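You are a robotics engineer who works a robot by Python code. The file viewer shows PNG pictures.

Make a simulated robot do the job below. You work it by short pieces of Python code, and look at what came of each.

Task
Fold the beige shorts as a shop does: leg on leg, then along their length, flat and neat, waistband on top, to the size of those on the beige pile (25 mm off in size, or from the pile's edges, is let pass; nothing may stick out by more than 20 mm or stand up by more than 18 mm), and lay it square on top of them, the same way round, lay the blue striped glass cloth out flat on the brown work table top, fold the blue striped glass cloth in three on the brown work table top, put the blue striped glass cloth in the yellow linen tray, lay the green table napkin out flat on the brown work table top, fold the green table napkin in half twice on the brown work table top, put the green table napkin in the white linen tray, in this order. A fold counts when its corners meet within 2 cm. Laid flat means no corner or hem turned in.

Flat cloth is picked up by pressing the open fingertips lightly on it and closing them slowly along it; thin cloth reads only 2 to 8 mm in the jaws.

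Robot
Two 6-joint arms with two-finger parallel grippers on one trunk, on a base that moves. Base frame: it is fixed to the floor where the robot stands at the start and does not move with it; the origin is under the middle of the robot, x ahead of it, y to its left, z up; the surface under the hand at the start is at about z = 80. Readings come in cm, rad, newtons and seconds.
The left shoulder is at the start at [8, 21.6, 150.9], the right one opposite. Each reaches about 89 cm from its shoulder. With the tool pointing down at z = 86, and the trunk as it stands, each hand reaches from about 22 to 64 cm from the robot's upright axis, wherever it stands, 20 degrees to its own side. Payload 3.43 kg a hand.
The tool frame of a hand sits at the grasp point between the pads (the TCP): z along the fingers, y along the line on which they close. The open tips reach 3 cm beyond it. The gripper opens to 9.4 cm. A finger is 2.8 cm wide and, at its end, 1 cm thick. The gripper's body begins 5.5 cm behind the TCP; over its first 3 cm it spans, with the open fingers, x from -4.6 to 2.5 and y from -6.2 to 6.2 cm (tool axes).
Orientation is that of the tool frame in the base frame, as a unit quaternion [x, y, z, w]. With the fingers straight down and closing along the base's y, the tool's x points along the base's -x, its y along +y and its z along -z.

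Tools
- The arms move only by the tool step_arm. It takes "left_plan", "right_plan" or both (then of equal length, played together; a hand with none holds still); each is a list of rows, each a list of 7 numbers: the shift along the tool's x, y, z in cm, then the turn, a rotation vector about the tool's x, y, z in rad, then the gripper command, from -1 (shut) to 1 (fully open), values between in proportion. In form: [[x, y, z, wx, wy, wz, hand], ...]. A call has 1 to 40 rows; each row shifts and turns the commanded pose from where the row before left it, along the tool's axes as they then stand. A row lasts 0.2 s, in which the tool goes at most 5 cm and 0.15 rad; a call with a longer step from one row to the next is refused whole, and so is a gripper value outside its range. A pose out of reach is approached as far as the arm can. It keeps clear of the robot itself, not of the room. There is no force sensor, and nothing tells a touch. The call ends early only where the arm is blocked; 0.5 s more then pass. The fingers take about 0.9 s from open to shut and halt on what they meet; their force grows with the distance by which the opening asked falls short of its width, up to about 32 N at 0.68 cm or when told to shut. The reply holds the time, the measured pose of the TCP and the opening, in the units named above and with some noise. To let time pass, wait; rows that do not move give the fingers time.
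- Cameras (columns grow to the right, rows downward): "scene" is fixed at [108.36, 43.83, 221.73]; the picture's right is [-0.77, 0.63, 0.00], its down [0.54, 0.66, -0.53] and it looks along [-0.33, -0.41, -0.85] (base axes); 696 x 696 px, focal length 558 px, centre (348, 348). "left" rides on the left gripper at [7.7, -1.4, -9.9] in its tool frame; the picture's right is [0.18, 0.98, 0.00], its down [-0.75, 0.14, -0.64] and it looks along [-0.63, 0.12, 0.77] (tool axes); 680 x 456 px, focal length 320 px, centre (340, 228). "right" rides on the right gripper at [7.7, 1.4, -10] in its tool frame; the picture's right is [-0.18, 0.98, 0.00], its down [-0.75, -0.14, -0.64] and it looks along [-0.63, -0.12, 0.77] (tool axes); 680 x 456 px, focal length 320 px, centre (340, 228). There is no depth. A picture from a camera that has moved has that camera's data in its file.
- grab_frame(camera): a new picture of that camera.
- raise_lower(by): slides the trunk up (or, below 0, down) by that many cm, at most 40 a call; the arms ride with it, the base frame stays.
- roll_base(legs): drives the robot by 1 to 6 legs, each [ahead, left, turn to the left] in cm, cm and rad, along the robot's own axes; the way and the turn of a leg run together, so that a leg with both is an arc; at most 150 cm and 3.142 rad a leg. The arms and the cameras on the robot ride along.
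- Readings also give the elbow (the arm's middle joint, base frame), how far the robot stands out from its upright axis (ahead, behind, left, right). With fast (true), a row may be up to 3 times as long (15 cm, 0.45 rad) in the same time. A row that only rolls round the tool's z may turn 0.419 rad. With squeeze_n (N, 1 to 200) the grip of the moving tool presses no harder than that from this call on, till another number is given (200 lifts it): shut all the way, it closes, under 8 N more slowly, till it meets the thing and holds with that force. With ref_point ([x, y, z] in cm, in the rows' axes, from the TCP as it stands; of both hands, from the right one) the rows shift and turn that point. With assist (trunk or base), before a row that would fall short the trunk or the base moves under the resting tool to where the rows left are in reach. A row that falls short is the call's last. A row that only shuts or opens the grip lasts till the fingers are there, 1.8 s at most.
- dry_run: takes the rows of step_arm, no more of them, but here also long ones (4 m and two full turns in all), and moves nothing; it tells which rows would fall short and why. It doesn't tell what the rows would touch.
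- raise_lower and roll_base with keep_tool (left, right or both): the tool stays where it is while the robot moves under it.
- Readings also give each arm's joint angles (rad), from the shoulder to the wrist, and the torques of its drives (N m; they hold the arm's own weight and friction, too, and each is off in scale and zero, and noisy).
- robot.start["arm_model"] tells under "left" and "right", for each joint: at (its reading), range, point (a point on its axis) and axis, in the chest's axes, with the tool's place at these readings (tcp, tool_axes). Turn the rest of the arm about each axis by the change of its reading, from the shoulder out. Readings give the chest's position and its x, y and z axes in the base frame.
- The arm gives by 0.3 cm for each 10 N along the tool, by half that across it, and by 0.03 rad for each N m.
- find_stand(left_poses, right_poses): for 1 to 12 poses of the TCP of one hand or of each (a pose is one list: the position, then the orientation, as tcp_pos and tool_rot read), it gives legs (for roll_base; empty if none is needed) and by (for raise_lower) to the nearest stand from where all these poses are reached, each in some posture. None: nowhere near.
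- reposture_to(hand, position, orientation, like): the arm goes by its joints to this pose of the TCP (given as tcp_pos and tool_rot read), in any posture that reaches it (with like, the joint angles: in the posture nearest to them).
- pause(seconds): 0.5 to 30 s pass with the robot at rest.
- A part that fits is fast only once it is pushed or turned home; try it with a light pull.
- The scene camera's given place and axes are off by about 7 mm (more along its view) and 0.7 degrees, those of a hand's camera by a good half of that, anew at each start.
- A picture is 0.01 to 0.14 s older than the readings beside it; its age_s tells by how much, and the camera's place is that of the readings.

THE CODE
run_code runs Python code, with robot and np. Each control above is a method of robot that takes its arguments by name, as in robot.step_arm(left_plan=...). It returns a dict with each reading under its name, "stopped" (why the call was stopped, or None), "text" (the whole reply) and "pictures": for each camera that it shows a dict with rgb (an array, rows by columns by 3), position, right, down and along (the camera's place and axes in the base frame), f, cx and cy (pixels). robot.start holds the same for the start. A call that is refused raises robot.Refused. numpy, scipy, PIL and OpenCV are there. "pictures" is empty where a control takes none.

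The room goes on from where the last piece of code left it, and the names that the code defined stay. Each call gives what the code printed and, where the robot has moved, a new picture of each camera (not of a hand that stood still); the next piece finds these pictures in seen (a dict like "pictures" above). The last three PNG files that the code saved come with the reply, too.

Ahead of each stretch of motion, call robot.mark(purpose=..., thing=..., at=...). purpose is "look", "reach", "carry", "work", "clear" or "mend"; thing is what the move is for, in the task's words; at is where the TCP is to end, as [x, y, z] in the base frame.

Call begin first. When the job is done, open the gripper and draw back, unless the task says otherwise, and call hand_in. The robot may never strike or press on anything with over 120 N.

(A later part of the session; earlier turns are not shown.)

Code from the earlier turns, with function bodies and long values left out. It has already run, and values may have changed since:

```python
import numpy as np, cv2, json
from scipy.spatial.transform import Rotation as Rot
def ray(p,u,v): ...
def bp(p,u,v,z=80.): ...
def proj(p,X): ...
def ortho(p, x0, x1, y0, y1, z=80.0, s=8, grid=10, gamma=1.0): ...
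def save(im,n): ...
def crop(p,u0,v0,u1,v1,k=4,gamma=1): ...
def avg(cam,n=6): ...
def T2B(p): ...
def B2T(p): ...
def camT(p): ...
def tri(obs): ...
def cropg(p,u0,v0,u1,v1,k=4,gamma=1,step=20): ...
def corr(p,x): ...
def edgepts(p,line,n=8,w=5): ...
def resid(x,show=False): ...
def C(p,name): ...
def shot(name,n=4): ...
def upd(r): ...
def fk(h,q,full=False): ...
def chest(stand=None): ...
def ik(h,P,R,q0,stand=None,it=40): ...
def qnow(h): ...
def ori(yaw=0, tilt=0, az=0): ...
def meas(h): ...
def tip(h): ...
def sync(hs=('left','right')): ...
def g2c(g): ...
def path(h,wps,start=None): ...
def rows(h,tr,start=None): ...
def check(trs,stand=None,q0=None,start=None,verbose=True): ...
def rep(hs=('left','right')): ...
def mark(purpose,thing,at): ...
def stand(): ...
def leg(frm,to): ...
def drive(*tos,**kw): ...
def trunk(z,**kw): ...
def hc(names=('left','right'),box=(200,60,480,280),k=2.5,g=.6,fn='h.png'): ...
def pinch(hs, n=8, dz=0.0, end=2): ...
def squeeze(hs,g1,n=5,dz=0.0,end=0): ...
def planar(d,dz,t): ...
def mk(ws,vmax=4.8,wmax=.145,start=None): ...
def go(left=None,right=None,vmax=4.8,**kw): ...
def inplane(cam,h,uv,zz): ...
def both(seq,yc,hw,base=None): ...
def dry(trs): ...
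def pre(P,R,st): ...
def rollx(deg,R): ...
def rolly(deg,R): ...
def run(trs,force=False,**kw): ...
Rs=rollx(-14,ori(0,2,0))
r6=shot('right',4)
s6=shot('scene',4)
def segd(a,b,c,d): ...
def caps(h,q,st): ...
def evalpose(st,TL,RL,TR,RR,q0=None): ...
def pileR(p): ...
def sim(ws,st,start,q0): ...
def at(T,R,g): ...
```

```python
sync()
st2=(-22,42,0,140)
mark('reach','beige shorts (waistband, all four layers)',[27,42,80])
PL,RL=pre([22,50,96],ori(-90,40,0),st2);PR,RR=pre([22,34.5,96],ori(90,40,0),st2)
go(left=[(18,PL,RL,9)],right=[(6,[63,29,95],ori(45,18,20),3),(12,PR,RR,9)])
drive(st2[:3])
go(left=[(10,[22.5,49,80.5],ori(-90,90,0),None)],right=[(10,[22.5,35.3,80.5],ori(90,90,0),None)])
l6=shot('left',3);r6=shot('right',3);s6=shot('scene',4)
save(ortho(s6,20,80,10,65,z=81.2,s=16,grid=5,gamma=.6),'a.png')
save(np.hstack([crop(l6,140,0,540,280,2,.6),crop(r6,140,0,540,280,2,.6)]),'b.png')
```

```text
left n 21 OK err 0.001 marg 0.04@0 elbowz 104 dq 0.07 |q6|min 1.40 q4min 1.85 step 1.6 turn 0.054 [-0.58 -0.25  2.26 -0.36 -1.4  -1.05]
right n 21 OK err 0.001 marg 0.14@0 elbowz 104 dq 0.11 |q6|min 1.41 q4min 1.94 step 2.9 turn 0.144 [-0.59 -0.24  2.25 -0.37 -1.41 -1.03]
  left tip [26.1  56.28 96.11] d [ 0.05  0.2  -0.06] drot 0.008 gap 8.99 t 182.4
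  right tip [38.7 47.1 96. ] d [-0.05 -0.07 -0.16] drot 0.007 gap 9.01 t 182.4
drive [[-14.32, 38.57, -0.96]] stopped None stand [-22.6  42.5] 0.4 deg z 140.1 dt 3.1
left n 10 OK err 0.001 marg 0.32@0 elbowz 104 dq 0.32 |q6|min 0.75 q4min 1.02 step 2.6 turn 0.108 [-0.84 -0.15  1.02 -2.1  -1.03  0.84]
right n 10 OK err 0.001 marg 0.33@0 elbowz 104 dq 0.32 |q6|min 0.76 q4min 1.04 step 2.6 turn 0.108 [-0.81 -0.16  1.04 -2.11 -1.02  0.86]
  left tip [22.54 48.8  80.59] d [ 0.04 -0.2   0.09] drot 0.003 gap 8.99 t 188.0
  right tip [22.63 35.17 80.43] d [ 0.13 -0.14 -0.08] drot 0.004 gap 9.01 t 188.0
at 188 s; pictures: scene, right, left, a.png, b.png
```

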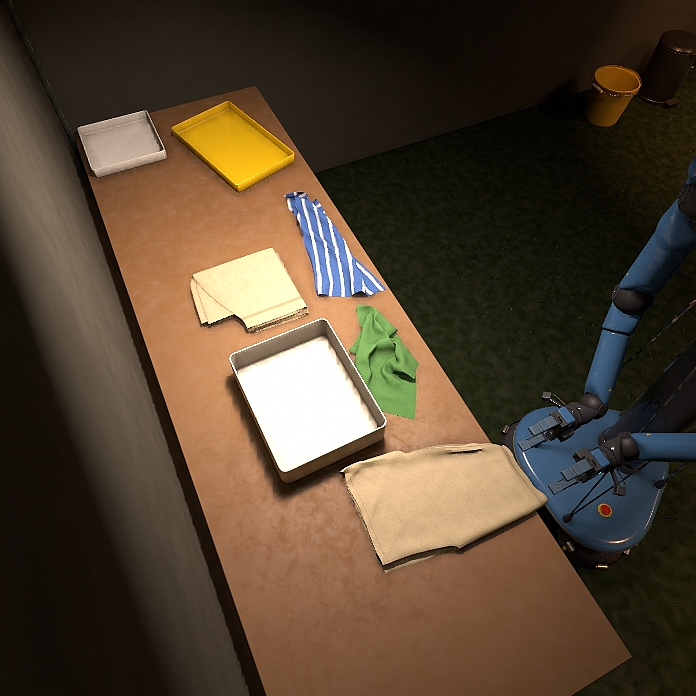

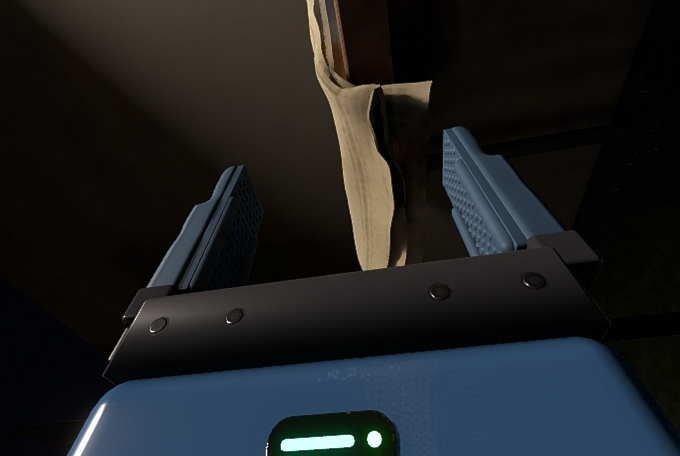

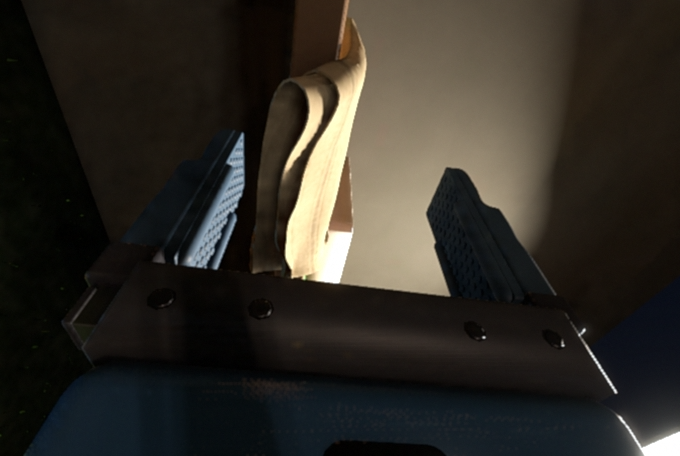

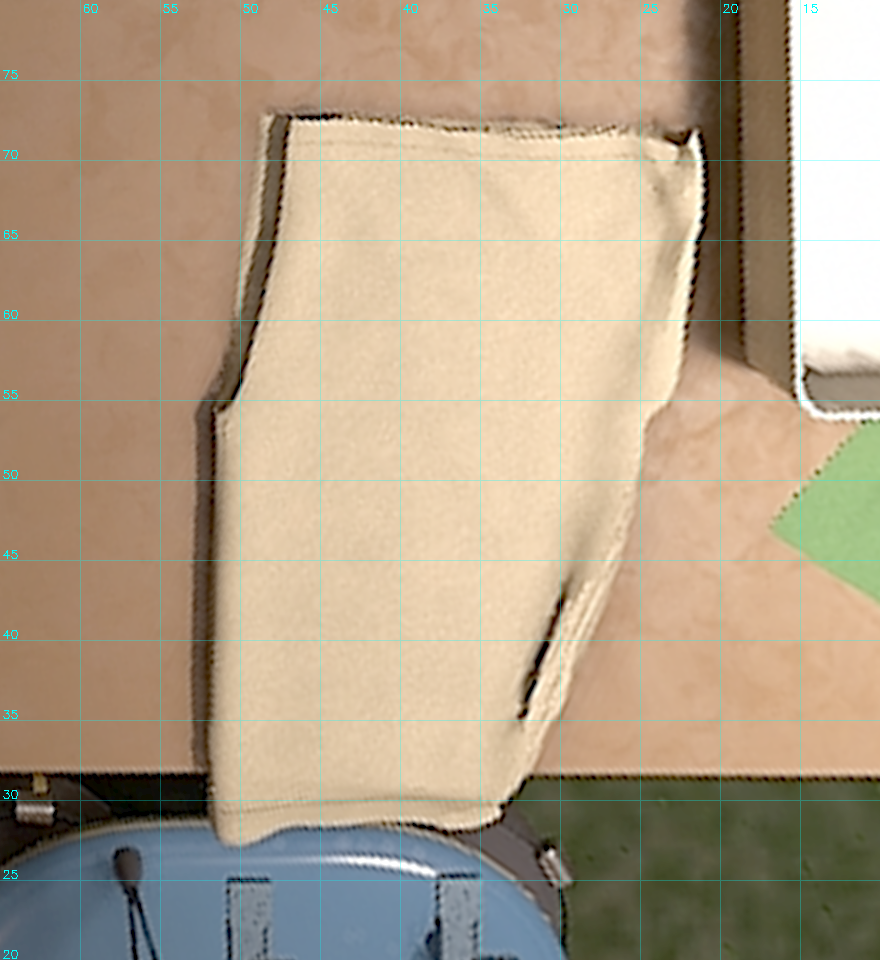

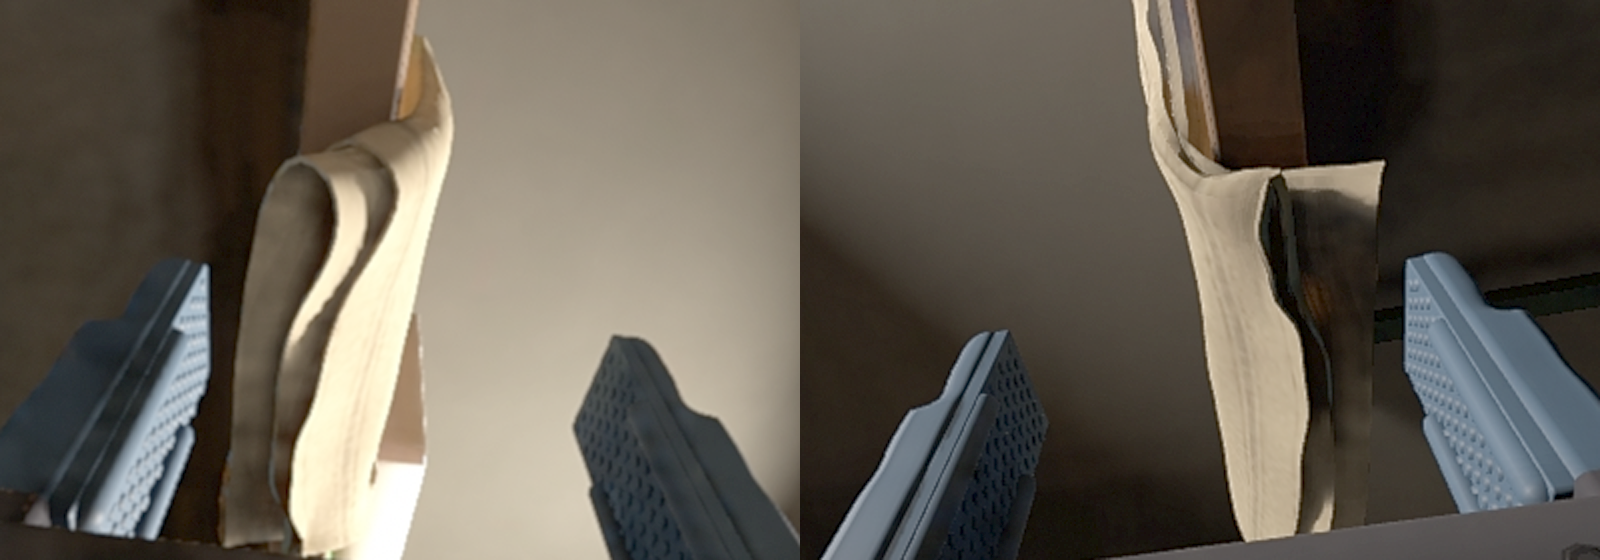

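```python
def bpy(p,u,v,Y):
    o,d=ray(p,u,v);return o+d*(Y-o[1])/d[1]
def bpx(p,u,v,X):
    o,d=ray(p,u,v);return o+d*(X-o[0])/d[0]
for Y in(33,34): print(Y,'low corner',bpy(r6,432,81,Y).round(1),'flap corner',bpy(r6,380,86,Y).round(1))
print('table edge',bpx(r6,345,50,31.1).round(1),bpx(r6,390,50,31.1).round(1),bpx(l6,340,30,31.3).round(1),bpx(l6,293,30,31.3).round(1))
for Y in(50.5,51.5): print(Y,[bpy(l6,*uv,Y).round(1).tolist() for uv in[(290,79),(275,95),(305,92),(333,83)]])
print('low corner LR',tri([(r6,432,81),(l6,251,271)]),'flap',tri([(r6,380,86),(l6,290,276)]))
save(np.hstack([cropg(l6,220,20,400,300,3.5,.6),cropg(r6,280,20,460,300,3.5,.5)]),'b.png')
```

```text
33 low corner [27.  33.  75.3] flap corner [27.9 33.  78. ]
34 low corner [30.1 34.  74.7] flap corner [31.1 34.  77.8]
table edge [31.1 31.5 79.6] [31.1 32.  77. ] [31.3 53.4 79.9] [31.3 52.9 77.2]
50.5 [[30.2, 50.5, 77.3], [27.0, 50.5, 76.9], [28.4, 50.5, 78.4], [31.1, 50.5, 79.9]]
51.5 [[26.7, 51.5, 77.6], [24.1, 51.5, 77.3], [25.2, 51.5, 78.5], [27.5, 51.5, 79.8]]
low corner LR (array([29.39, 33.75, 75.05]), array([0.21, 0.21])) flap (array([29.55, 33.52, 78.33]), array([0.46, 0.46]))
at 188 s; pictures: b.png
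```

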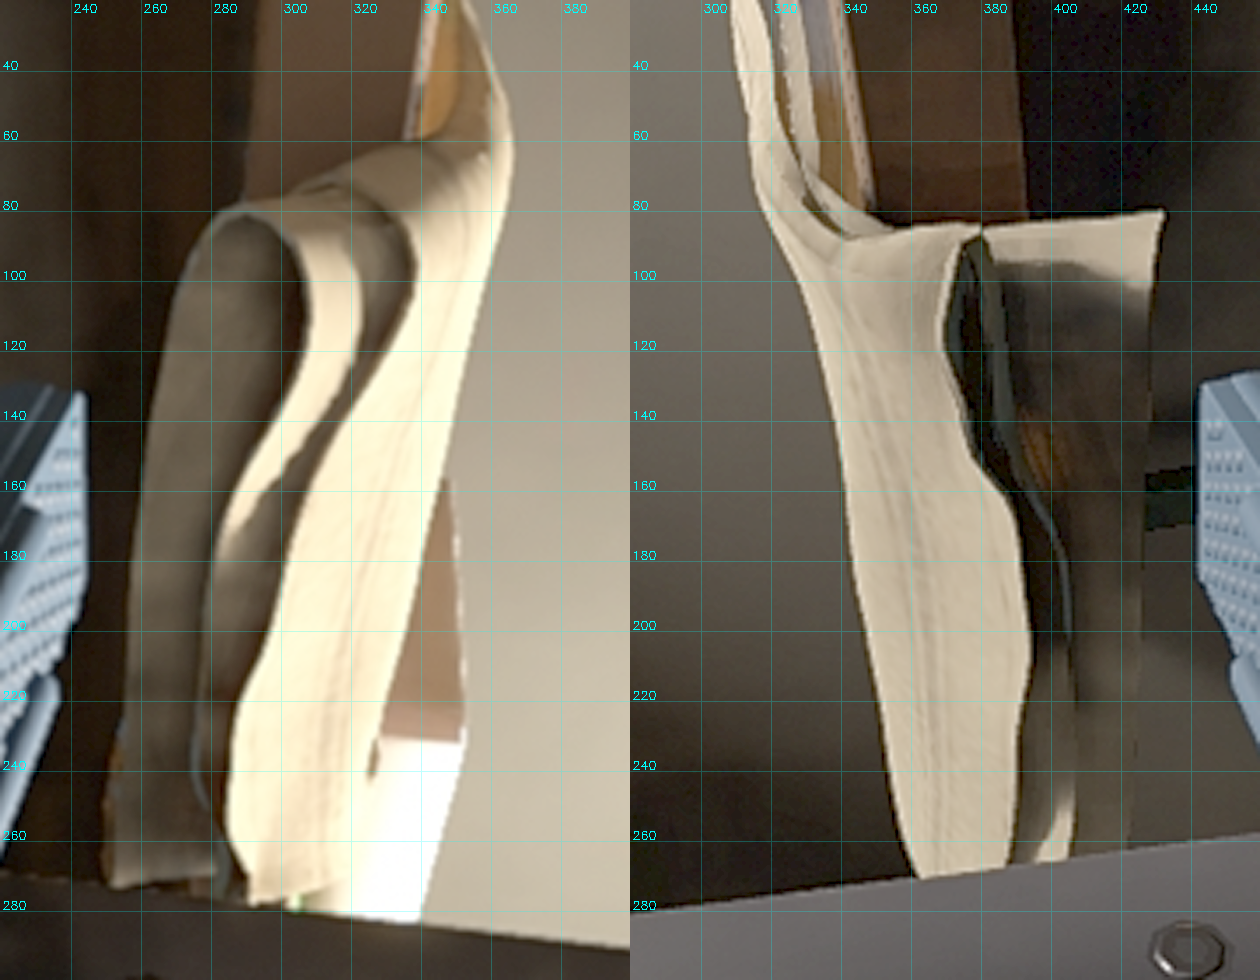

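```python
trunk(126,keep_tool='both');rep()
def scoop(h,Y,keys):
    w=[]
    for n,X,z,t,g in keys:
        a=np.radians(t);nn=np.array([-(-np.cos(a)),0,np.sin(a)])  # toward the upper finger
        w.append((n,np.array([X,Y,z])+nn*g/2,ori(-90 if h=='left' else 90,t,0),g))
    return w
wl=scoop('left',49.0,[(5,27.0,74.6,116,9),(3,30.5,75.4,116,9),(3,30.4,77.4,111,7),(4,30.3,79.9,95,4.5)])
wr=scoop('right',35.4,[(5,27.0,73.0,118,9.4),(3,30.7,74.1,118,9.4),(3,30.2,77.0,112,7),(4,30.2,79.9,95,4.5)])
print([w[1].round(1) for w in wr])
go(left=wl,right=wr)
l6=shot('left',3);r6=shot('right',3)
save(np.hstack([crop(l6,200,20,480,280,2.6,.6),crop(r6,200,20,480,280,2.6,.5)]),'b.png')
```

```text
trunk 126.2 None
  left tip [22.46 48.75 80.6 ] d [0. 0. 0.] drot 0.000 gap 8.99 t 190.7
  right tip [22.69 35.14 80.58] d [0. 0. 0.] drot 0.000 gap 9.01 t 190.7
[array([24.8, 35.4, 77.1]), array([28.5, 35.4, 78.2]), array([28.9, 35.4, 80.2]), array([30. , 35.4, 82.1])]
left n 15 OK err 0.001 marg 0.30@7 elbowz 90 dq 0.19 |q6|min 0.67 q4min 1.02 step 1.5 turn 0.113 [-0.62 -0.22  1.59 -1.98 -0.67  0.45]
right n 15 OK err 0.001 marg 0.25@7 elbowz 90 dq 0.22 |q6|min 0.67 q4min 0.87 step 1.6 turn 0.121 [-0.6  -0.24  1.6  -1.98 -0.67  0.45]
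  left tip [30.12 49.13 82.15] d [0.01 0.11 0.  ] drot 0.007 gap 4.51 t 194.2
  right tip [29.95 35.35 81.99] d [-0.06 -0.05 -0.15] drot 0.002 gap 4.56 t 194.2
at 194 s; pictures: scene, right, left, b.png
```

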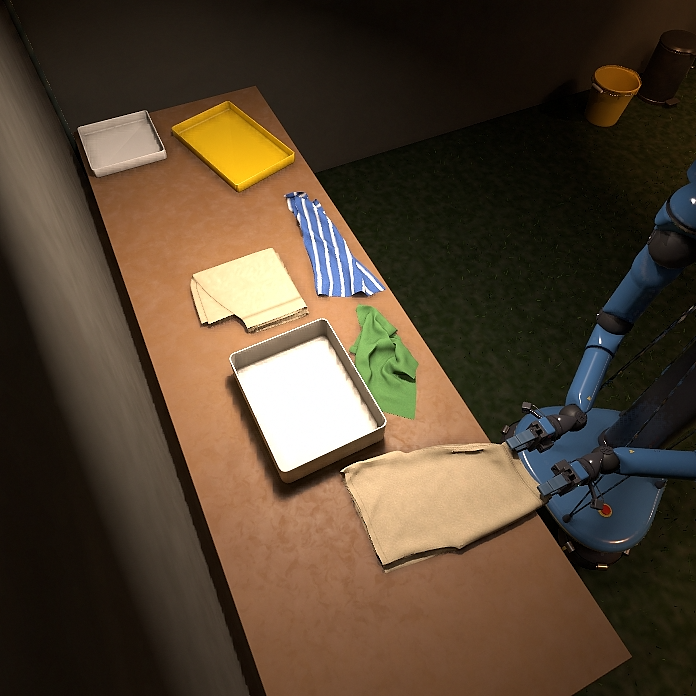

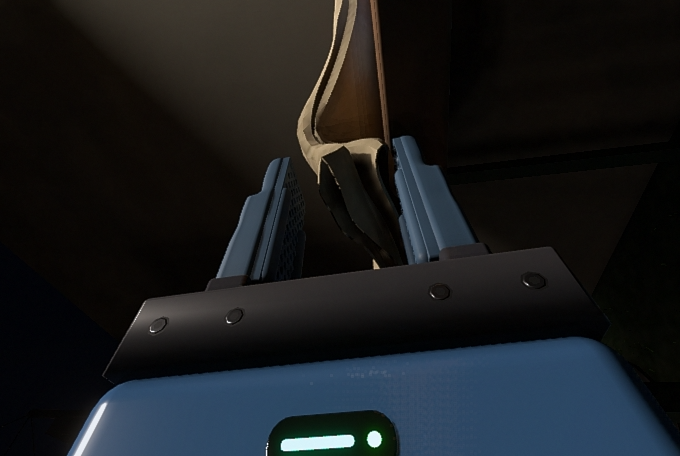

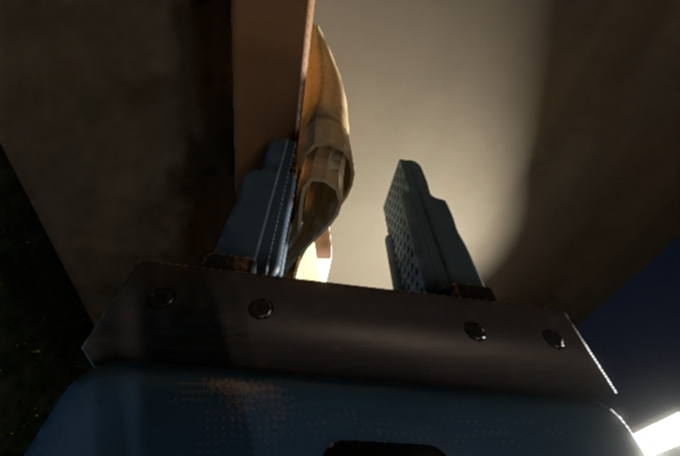

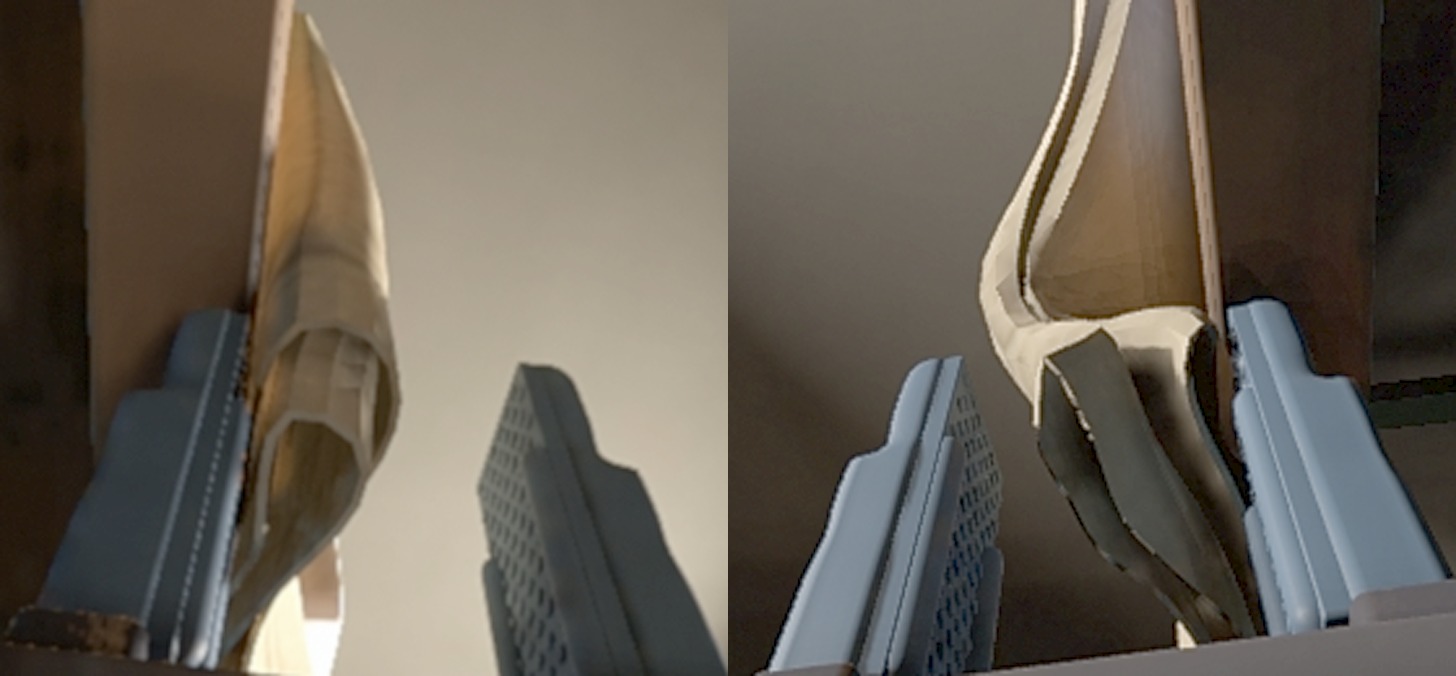

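```python
s6=shot('scene',6)
save(cropg(s6,485,420,575,520,11,.6,10),'a.png')
save(cropg(r6,270,90,440,280,6,.4,10),'b.png')
for Y in(33.2,33.8): print(Y,[bpy(r6,*uv,Y).round(1).tolist() for uv in[(385,144),(343,148),(322,157),(300,130)]])
for h in('left','right'):
    p,R=meas(h);print(h,proj(s6,p+R@[0,(1 if h=='left' else -1)*3.2,3]).round(1))
```

```text
33.2 [[28.7, 33.2, 79.8], [28.8, 33.2, 81.5], [28.3, 33.2, 82.3], [31.3, 33.2, 83.8]]
33.8 [[29.9, 33.8, 79.8], [30.0, 33.8, 81.7], [29.4, 33.8, 82.6], [32.8, 33.8, 84.2]]
left [539.7 491.3]
right [508.1 444.5]
at 194 s; pictures: a.png, b.png
```

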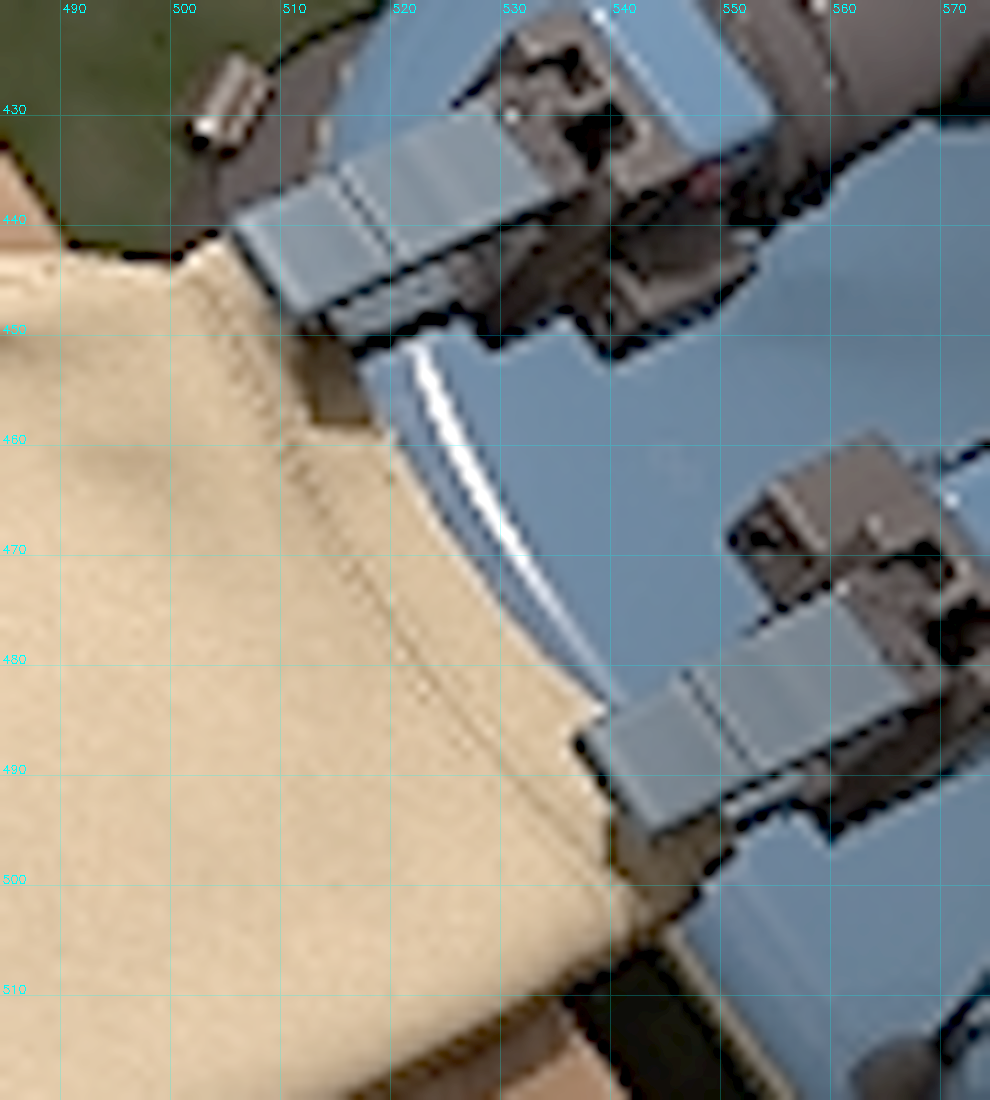

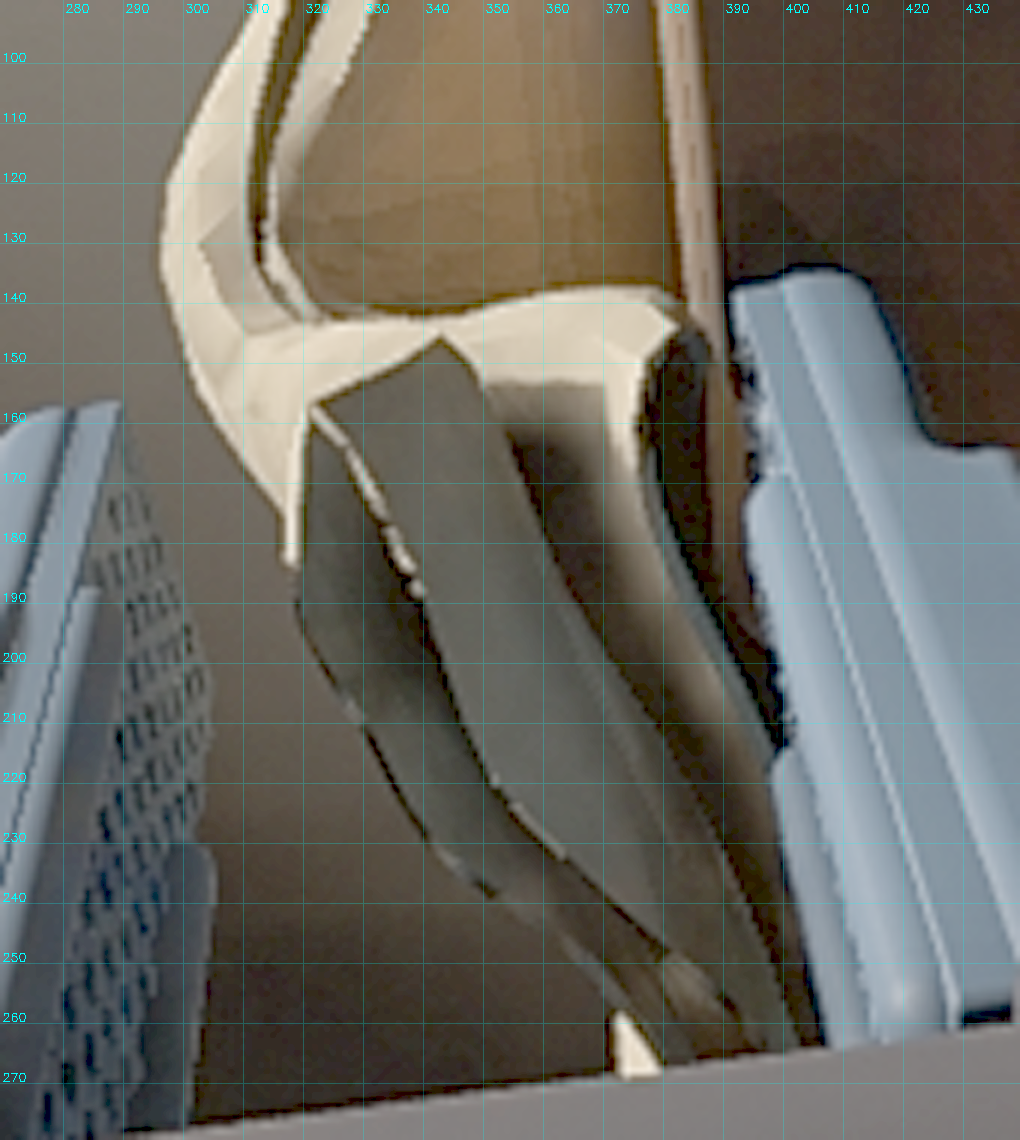

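```python
wl=scoop('left',49.0,[(6,30.4,80.3,92,0),(1,30.4,80.3,92,0)])
wr=scoop('right',35.4,[(7,27.4,80.7,98,4.5)])
go(left=wl,right=wr)
r6=shot('right',3)
save(np.hstack([cropg(r6,270,60,440,280,4,.4,20),cropg(shot('scene',4),485,410,575,520,8,.6,10)]),'b.png')
```

```text
left n 7 OK err 0.000 marg 0.89@0 elbowz 90 dq 0.01 |q6|min 0.65 q4min 1.56 step 0.4 turn 0.011 [-0.61 -0.21  1.56 -1.93 -0.65  0.42]
right n 7 OK err 0.000 marg 0.83@6 elbowz 90 dq 0.02 |q6|min 0.68 q4min 1.60 step 0.6 turn 0.009 [-0.67 -0.29  1.63 -2.03 -0.76  0.49]
  left tip [30.48 49.12 80.16] d [ 0.08  0.1  -0.15] drot 0.004 gap 0.89 t 195.8
  right tip [26.83 35.41 82.8 ] d [-0.25  0.02 -0.12] drot 0.004 gap 4.56 t 195.8
at 196 s; pictures: scene, right, left, b.png
```

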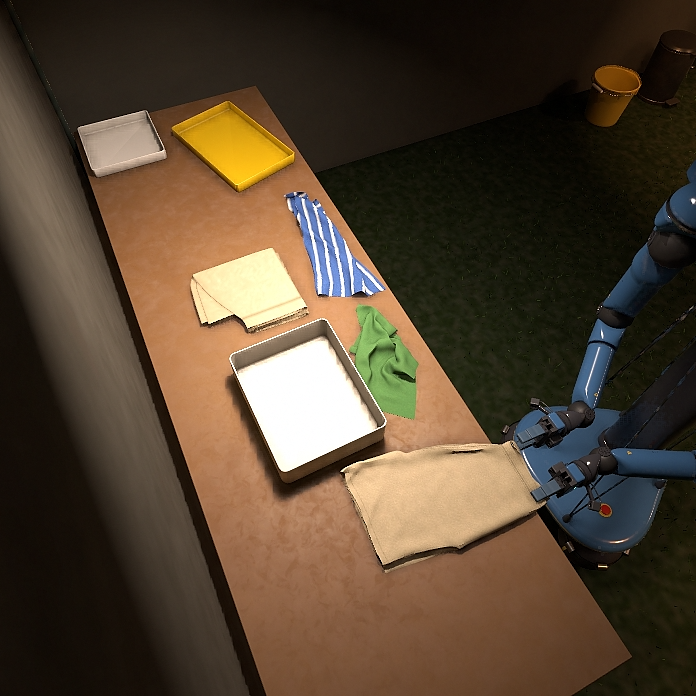

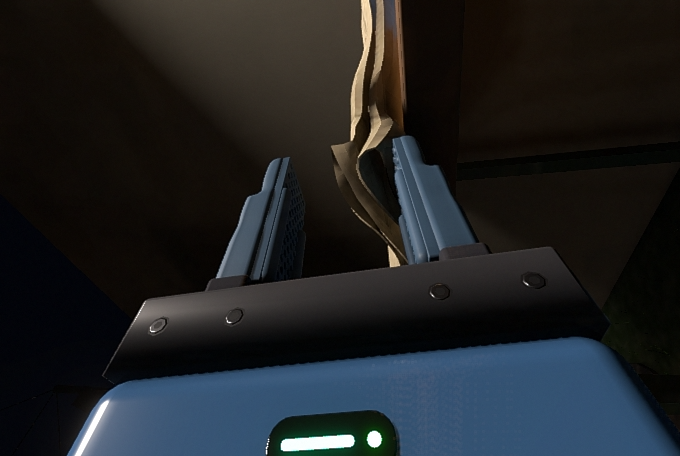

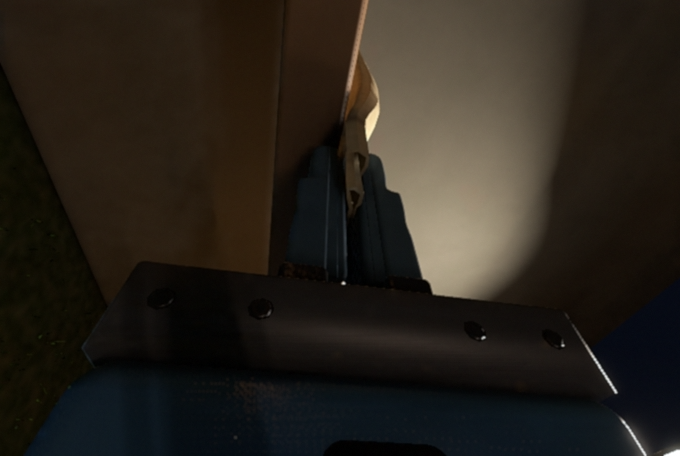

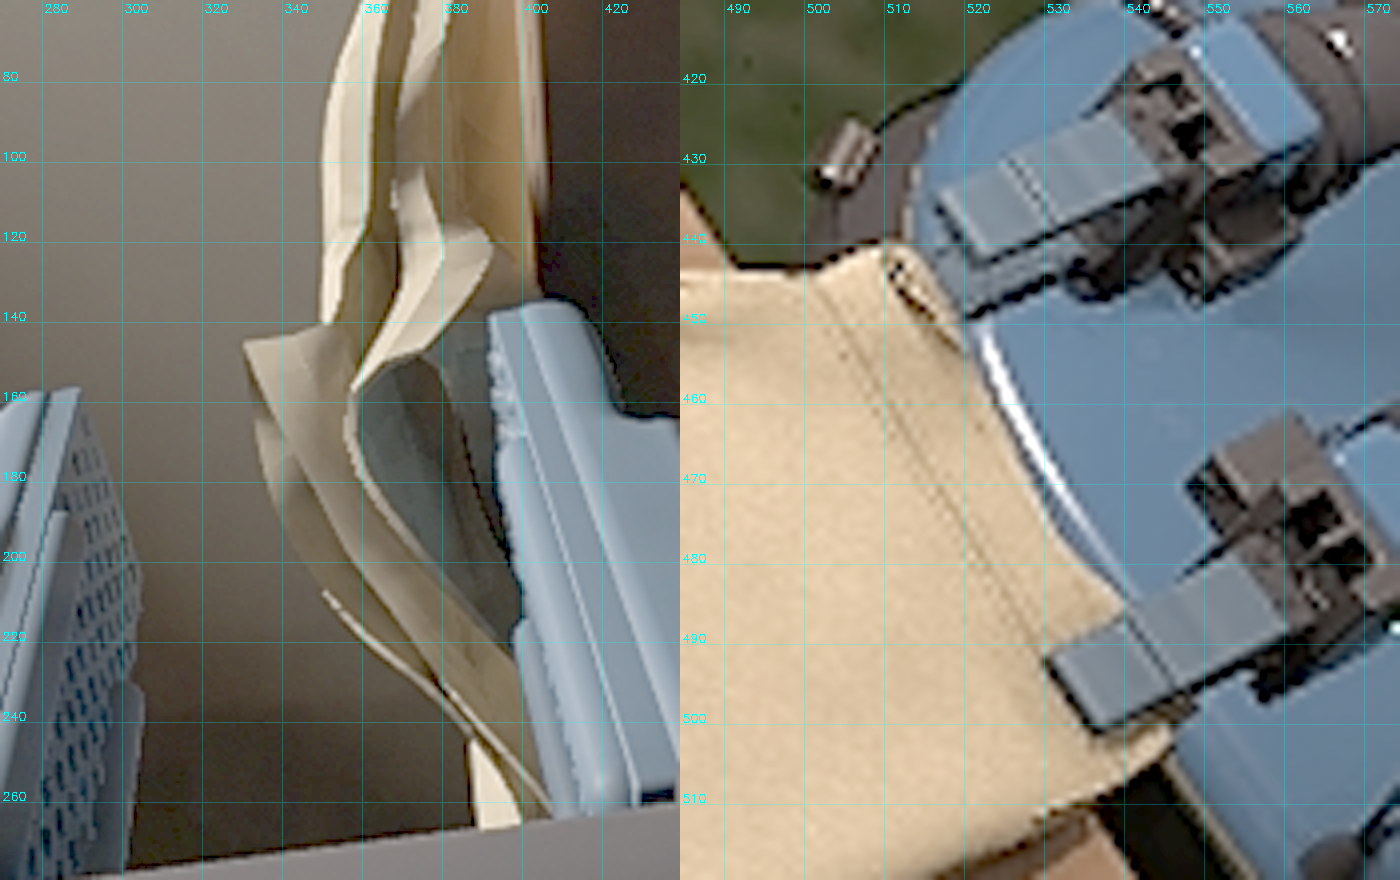

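```python
wr=scoop('right',35.6,[(3,27.2,78.3,100,6),(4,30.3,78.6,100,6)])
go(right=wr)
r6=shot('right',3)
save(np.hstack([cropg(r6,240,60,450,280,4,.4,20),cropg(shot('scene',4),485,410,575,520,8,.6,10)]),'b.png')
```

```text
right n 7 OK err 0.001 marg 0.68@6 elbowz 90 dq 0.05 |q6|min 0.76 q4min 1.49 step 1.1 turn 0.014 [-0.6  -0.21  1.49 -2.18 -0.76  0.64]
  right tip [29.55 35.58 81.48] d [-0.23 -0.01 -0.06] drot 0.007 gap 5.96 t 198.3
at 198 s; pictures: scene, right, b.png
```

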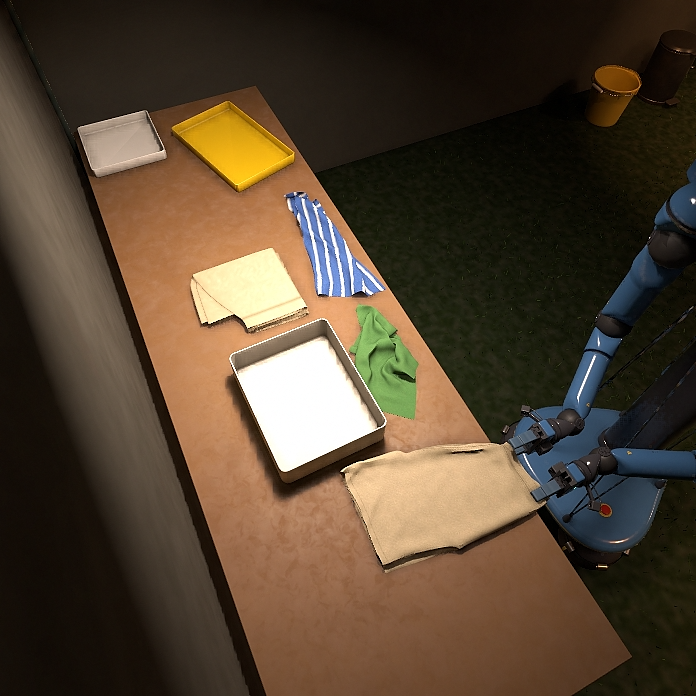

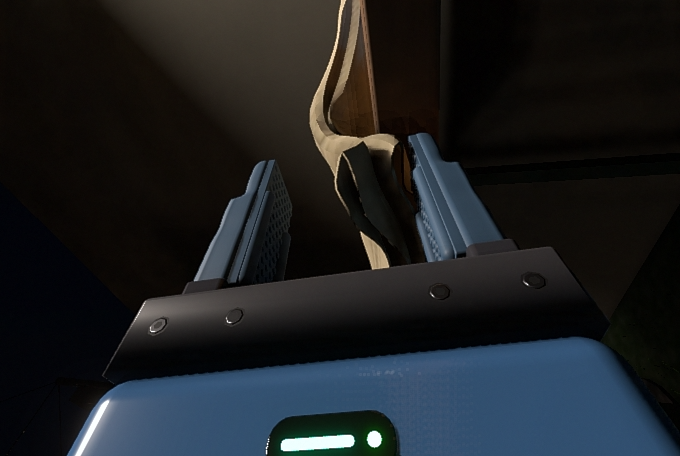

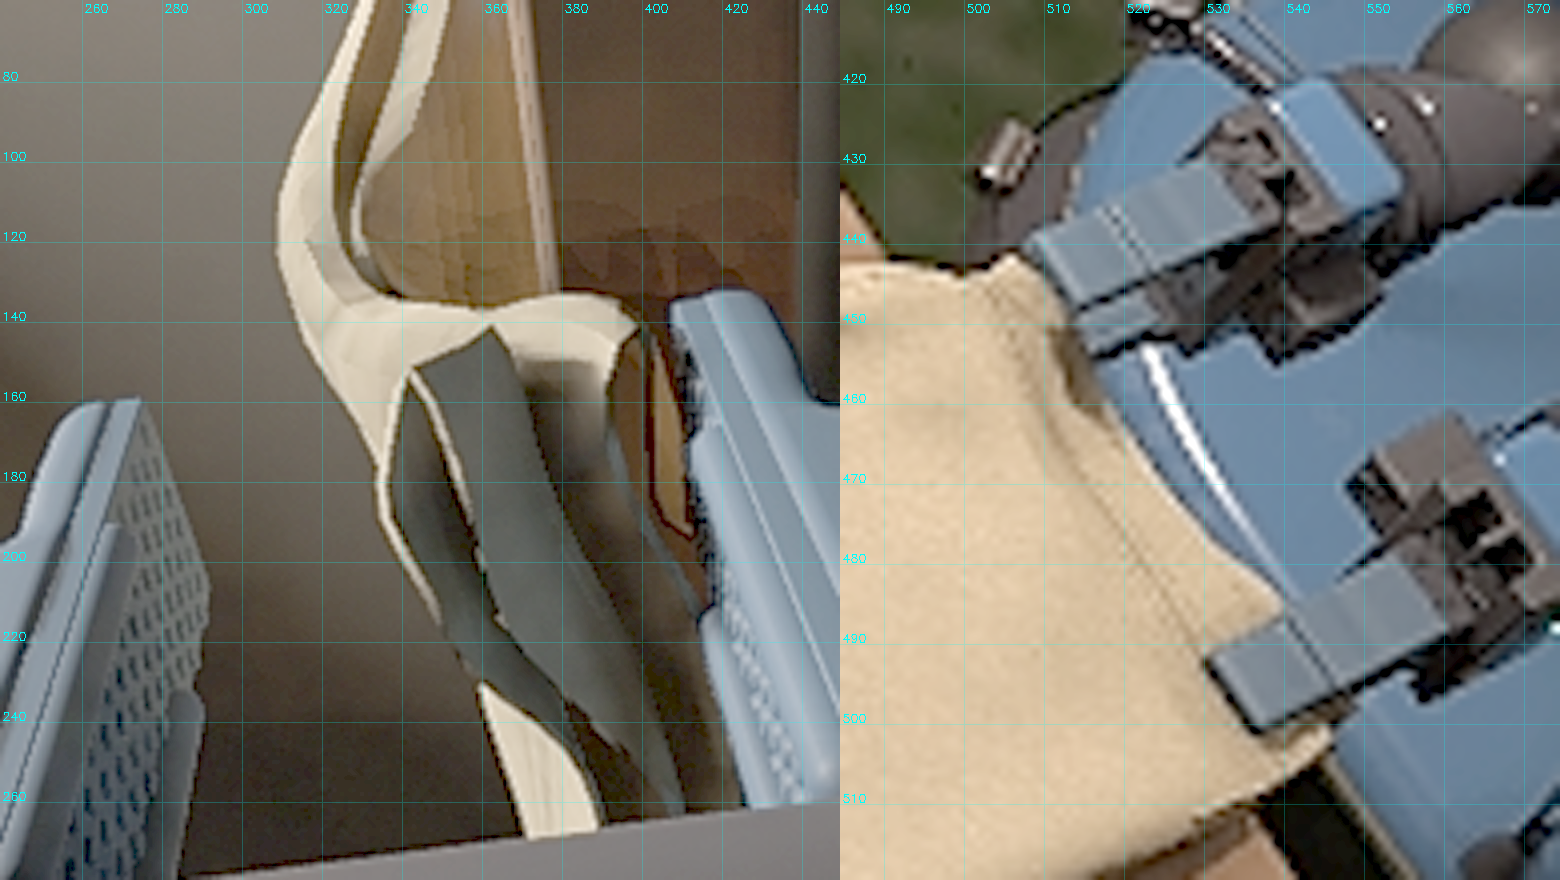

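```python
mark('mend','beige shorts (waistband grip)',[28,35.6,86])
go(left=[(9,[30.5,49,87.5],ori(-90,50,0),None)],right=[(4,[25.5,35.6,82.5],ori(90,97,0),7),(5,[23.5,35.6,85],ori(90,75,0),8)])
r6=shot('right',3)
save(np.hstack([cropg(r6,200,20,480,280,3.2,.5,20),cropg(shot('scene',4),485,410,575,520,8,.6,10)]),'b.png')
```

```text
left n 9 OK err 0.001 marg 0.41@8 elbowz 90 dq 0.29 |q6|min 0.60 q4min 1.62 step 1.5 turn 0.102 [-0.51 -0.05  2.15 -0.39 -1.31 -1.13]
right n 9 OK err 0.000 marg 0.49@8 elbowz 90 dq 0.22 |q6|min 0.76 q4min 1.51 step 1.5 turn 0.093 [-0.76 -0.4   2.08 -1.12 -0.85 -0.39]
  left tip [30.68 49.15 87.51] d [0.18 0.15 0.01] drot 0.002 gap 0.83 t 201.0
  right tip [23.46 35.54 84.87] d [-0.04 -0.04 -0.12] drot 0.006 gap 7.94 t 201.0
Traceback (most recent call last):
  File "code68", line 5, in <module>
    save(np.hstack([cropg(r6,200,20,480,280,3.2,.5,20),cropg(shot('scene',4),485,410,575,520,8,.6,10)]),'b.png')
         ~~~~~~~~~^^^^^^^^^^^^^^^^^^^^^^^^^^^^^^^^^^^^^^^^^^^^^^^^^^^^^^^^^^^^^^^^^^^^^^^^^^^^^^^^^^^^^
ValueError: all the input array dimensions except for the concatenation axis must match exactly, but along dimension 0, the array at index 0 has size 832 and the array at index 1 has size 880
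at 201 s; pictures: scene, right, left
```

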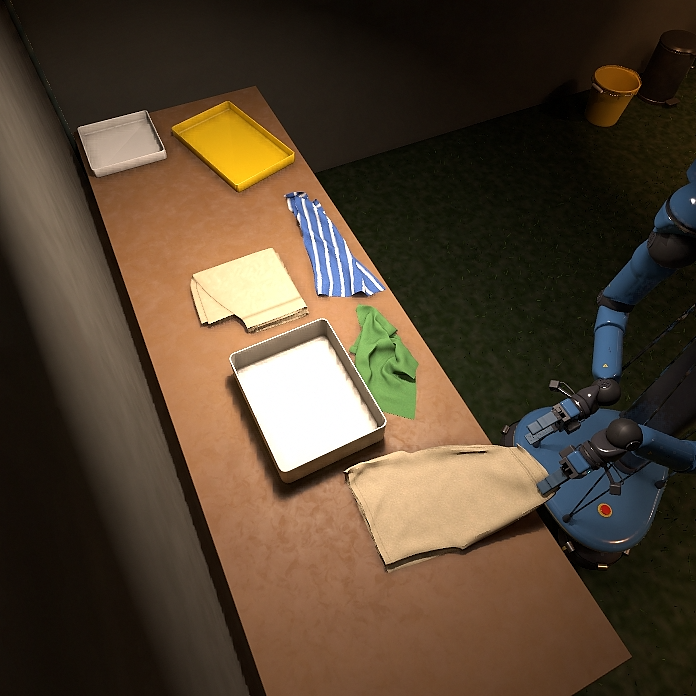

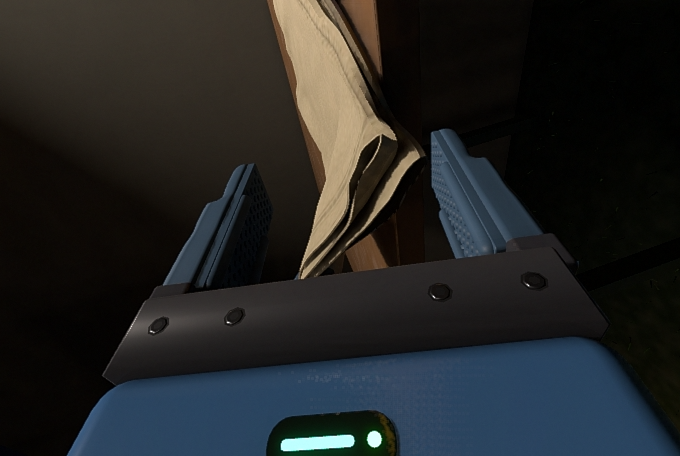

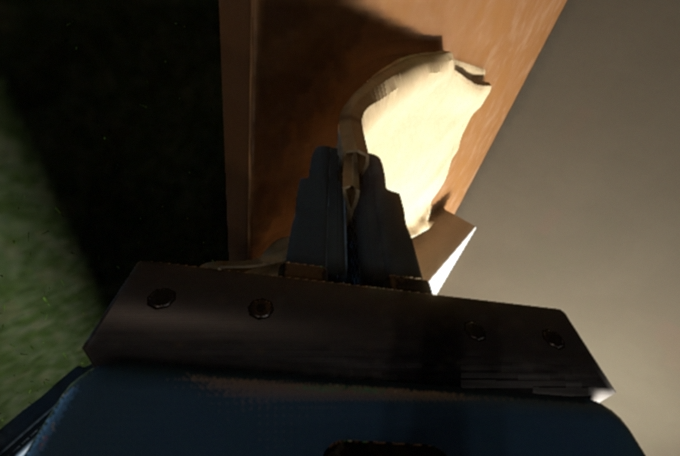

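```python
def hs(*ims):
    H=max(i.shape[0] for i in ims);return np.hstack([np.pad(i,((0,H-i.shape[0]),(0,0),(0,0))) for i in ims])
s6=shot('scene',5)
save(hs(cropg(r6,260,60,480,290,4,.5,20),cropg(s6,490,425,565,505,10,.6,10)),'b.png')
for Y in(34.5,35.5,36.5): print(Y,[ (bpy(r6,*uv,Y).round(1).tolist(),proj(s6,bpy(r6,*uv,Y)).round(0).tolist()) for uv in[(383,135),(425,157)]])
```

```text
34.5 [([24.7, 34.5, 82.3], [519.0, 439.0]), ([21.6, 34.5, 81.6], [528.0, 435.0])]
35.5 [([26.8, 35.5, 81.6], [514.0, 446.0]), ([23.2, 35.5, 80.8], [524.0, 442.0])]
36.5 [([28.8, 36.5, 80.9], [509.0, 453.0]), ([24.8, 36.5, 80.0], [520.0, 448.0])]
at 201 s; pictures: b.png
```

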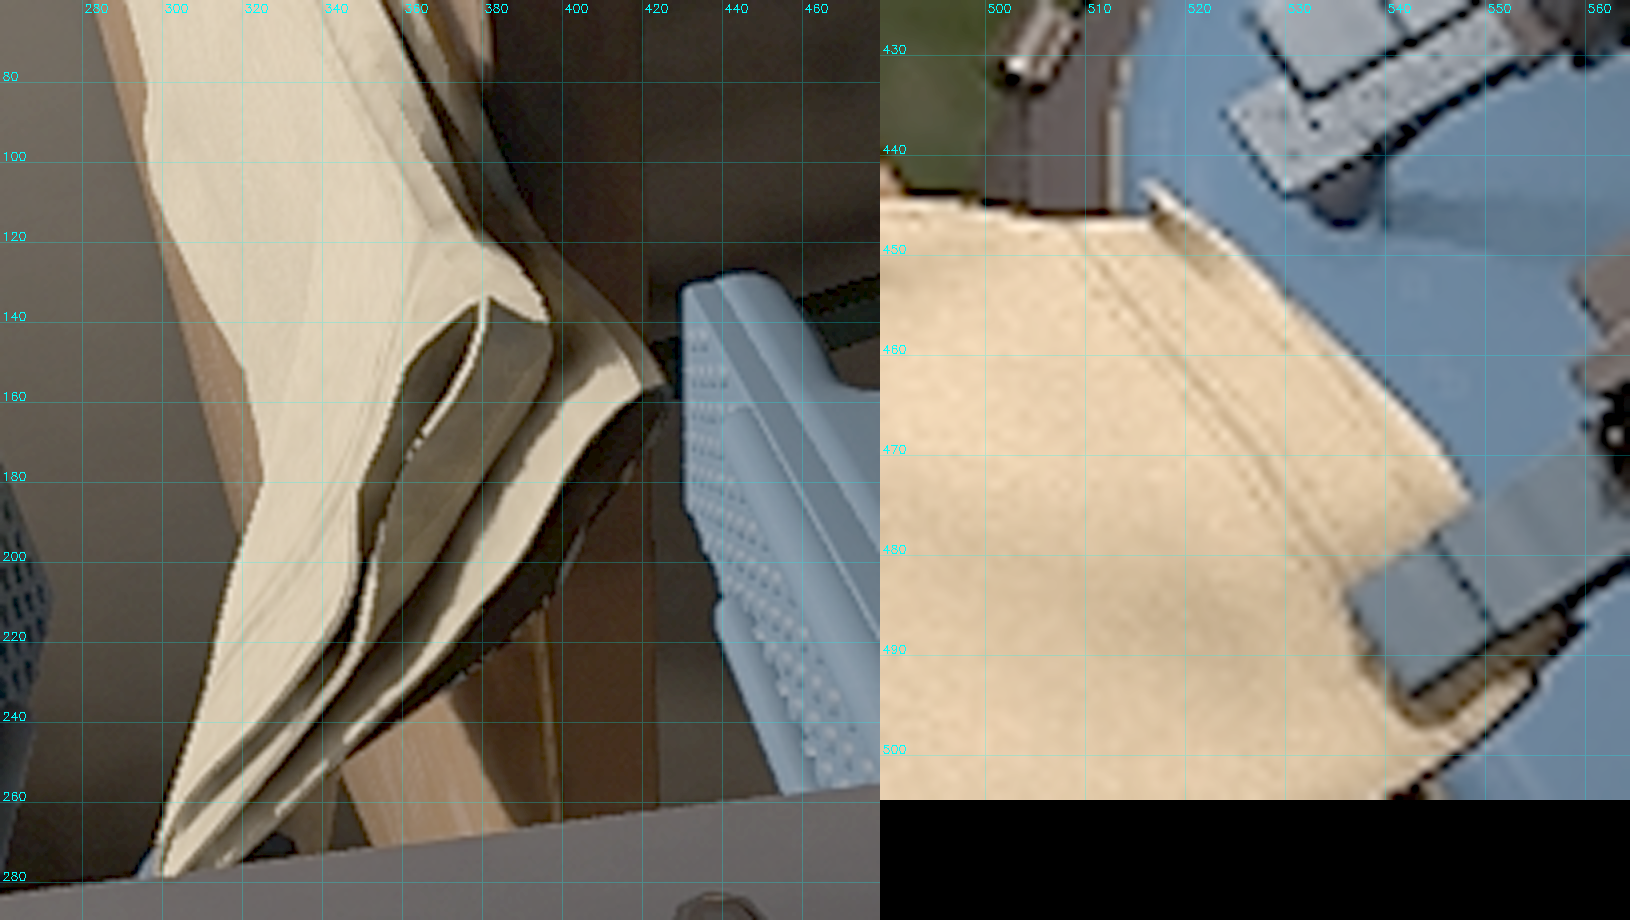

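```python
Rq=rollx(27,ori(90,86,0));print(Rq.round(2))
go(right=[(5,[24.2,37.3,82.2],Rq,7),(4,[29.5,37.3,82.1],None,7)])
r6=shot('right',3);s6=shot('scene',4)
save(hs(cropg(r6,240,60,480,290,3.6,.5,20),cropg(s6,490,425,565,505,10,.6,10)),'b.png')
```

```text
[[-0.   -0.07  1.  ]
 [-0.89  0.45  0.03]
 [-0.45 -0.89 -0.06]]
right n 9 OK err 0.001 marg 0.51@0 elbowz 90 dq 0.25 |q6|min 0.62 q4min 1.73 step 1.8 turn 0.126 [-0.65 -0.25  1.73 -1.59 -0.62  0.54]
  right tip [29.44 37.14 82.14] d [-0.06 -0.15  0.04] drot 0.004 gap 6.95 t 203.3
at 203 s; pictures: scene, right, b.png
```

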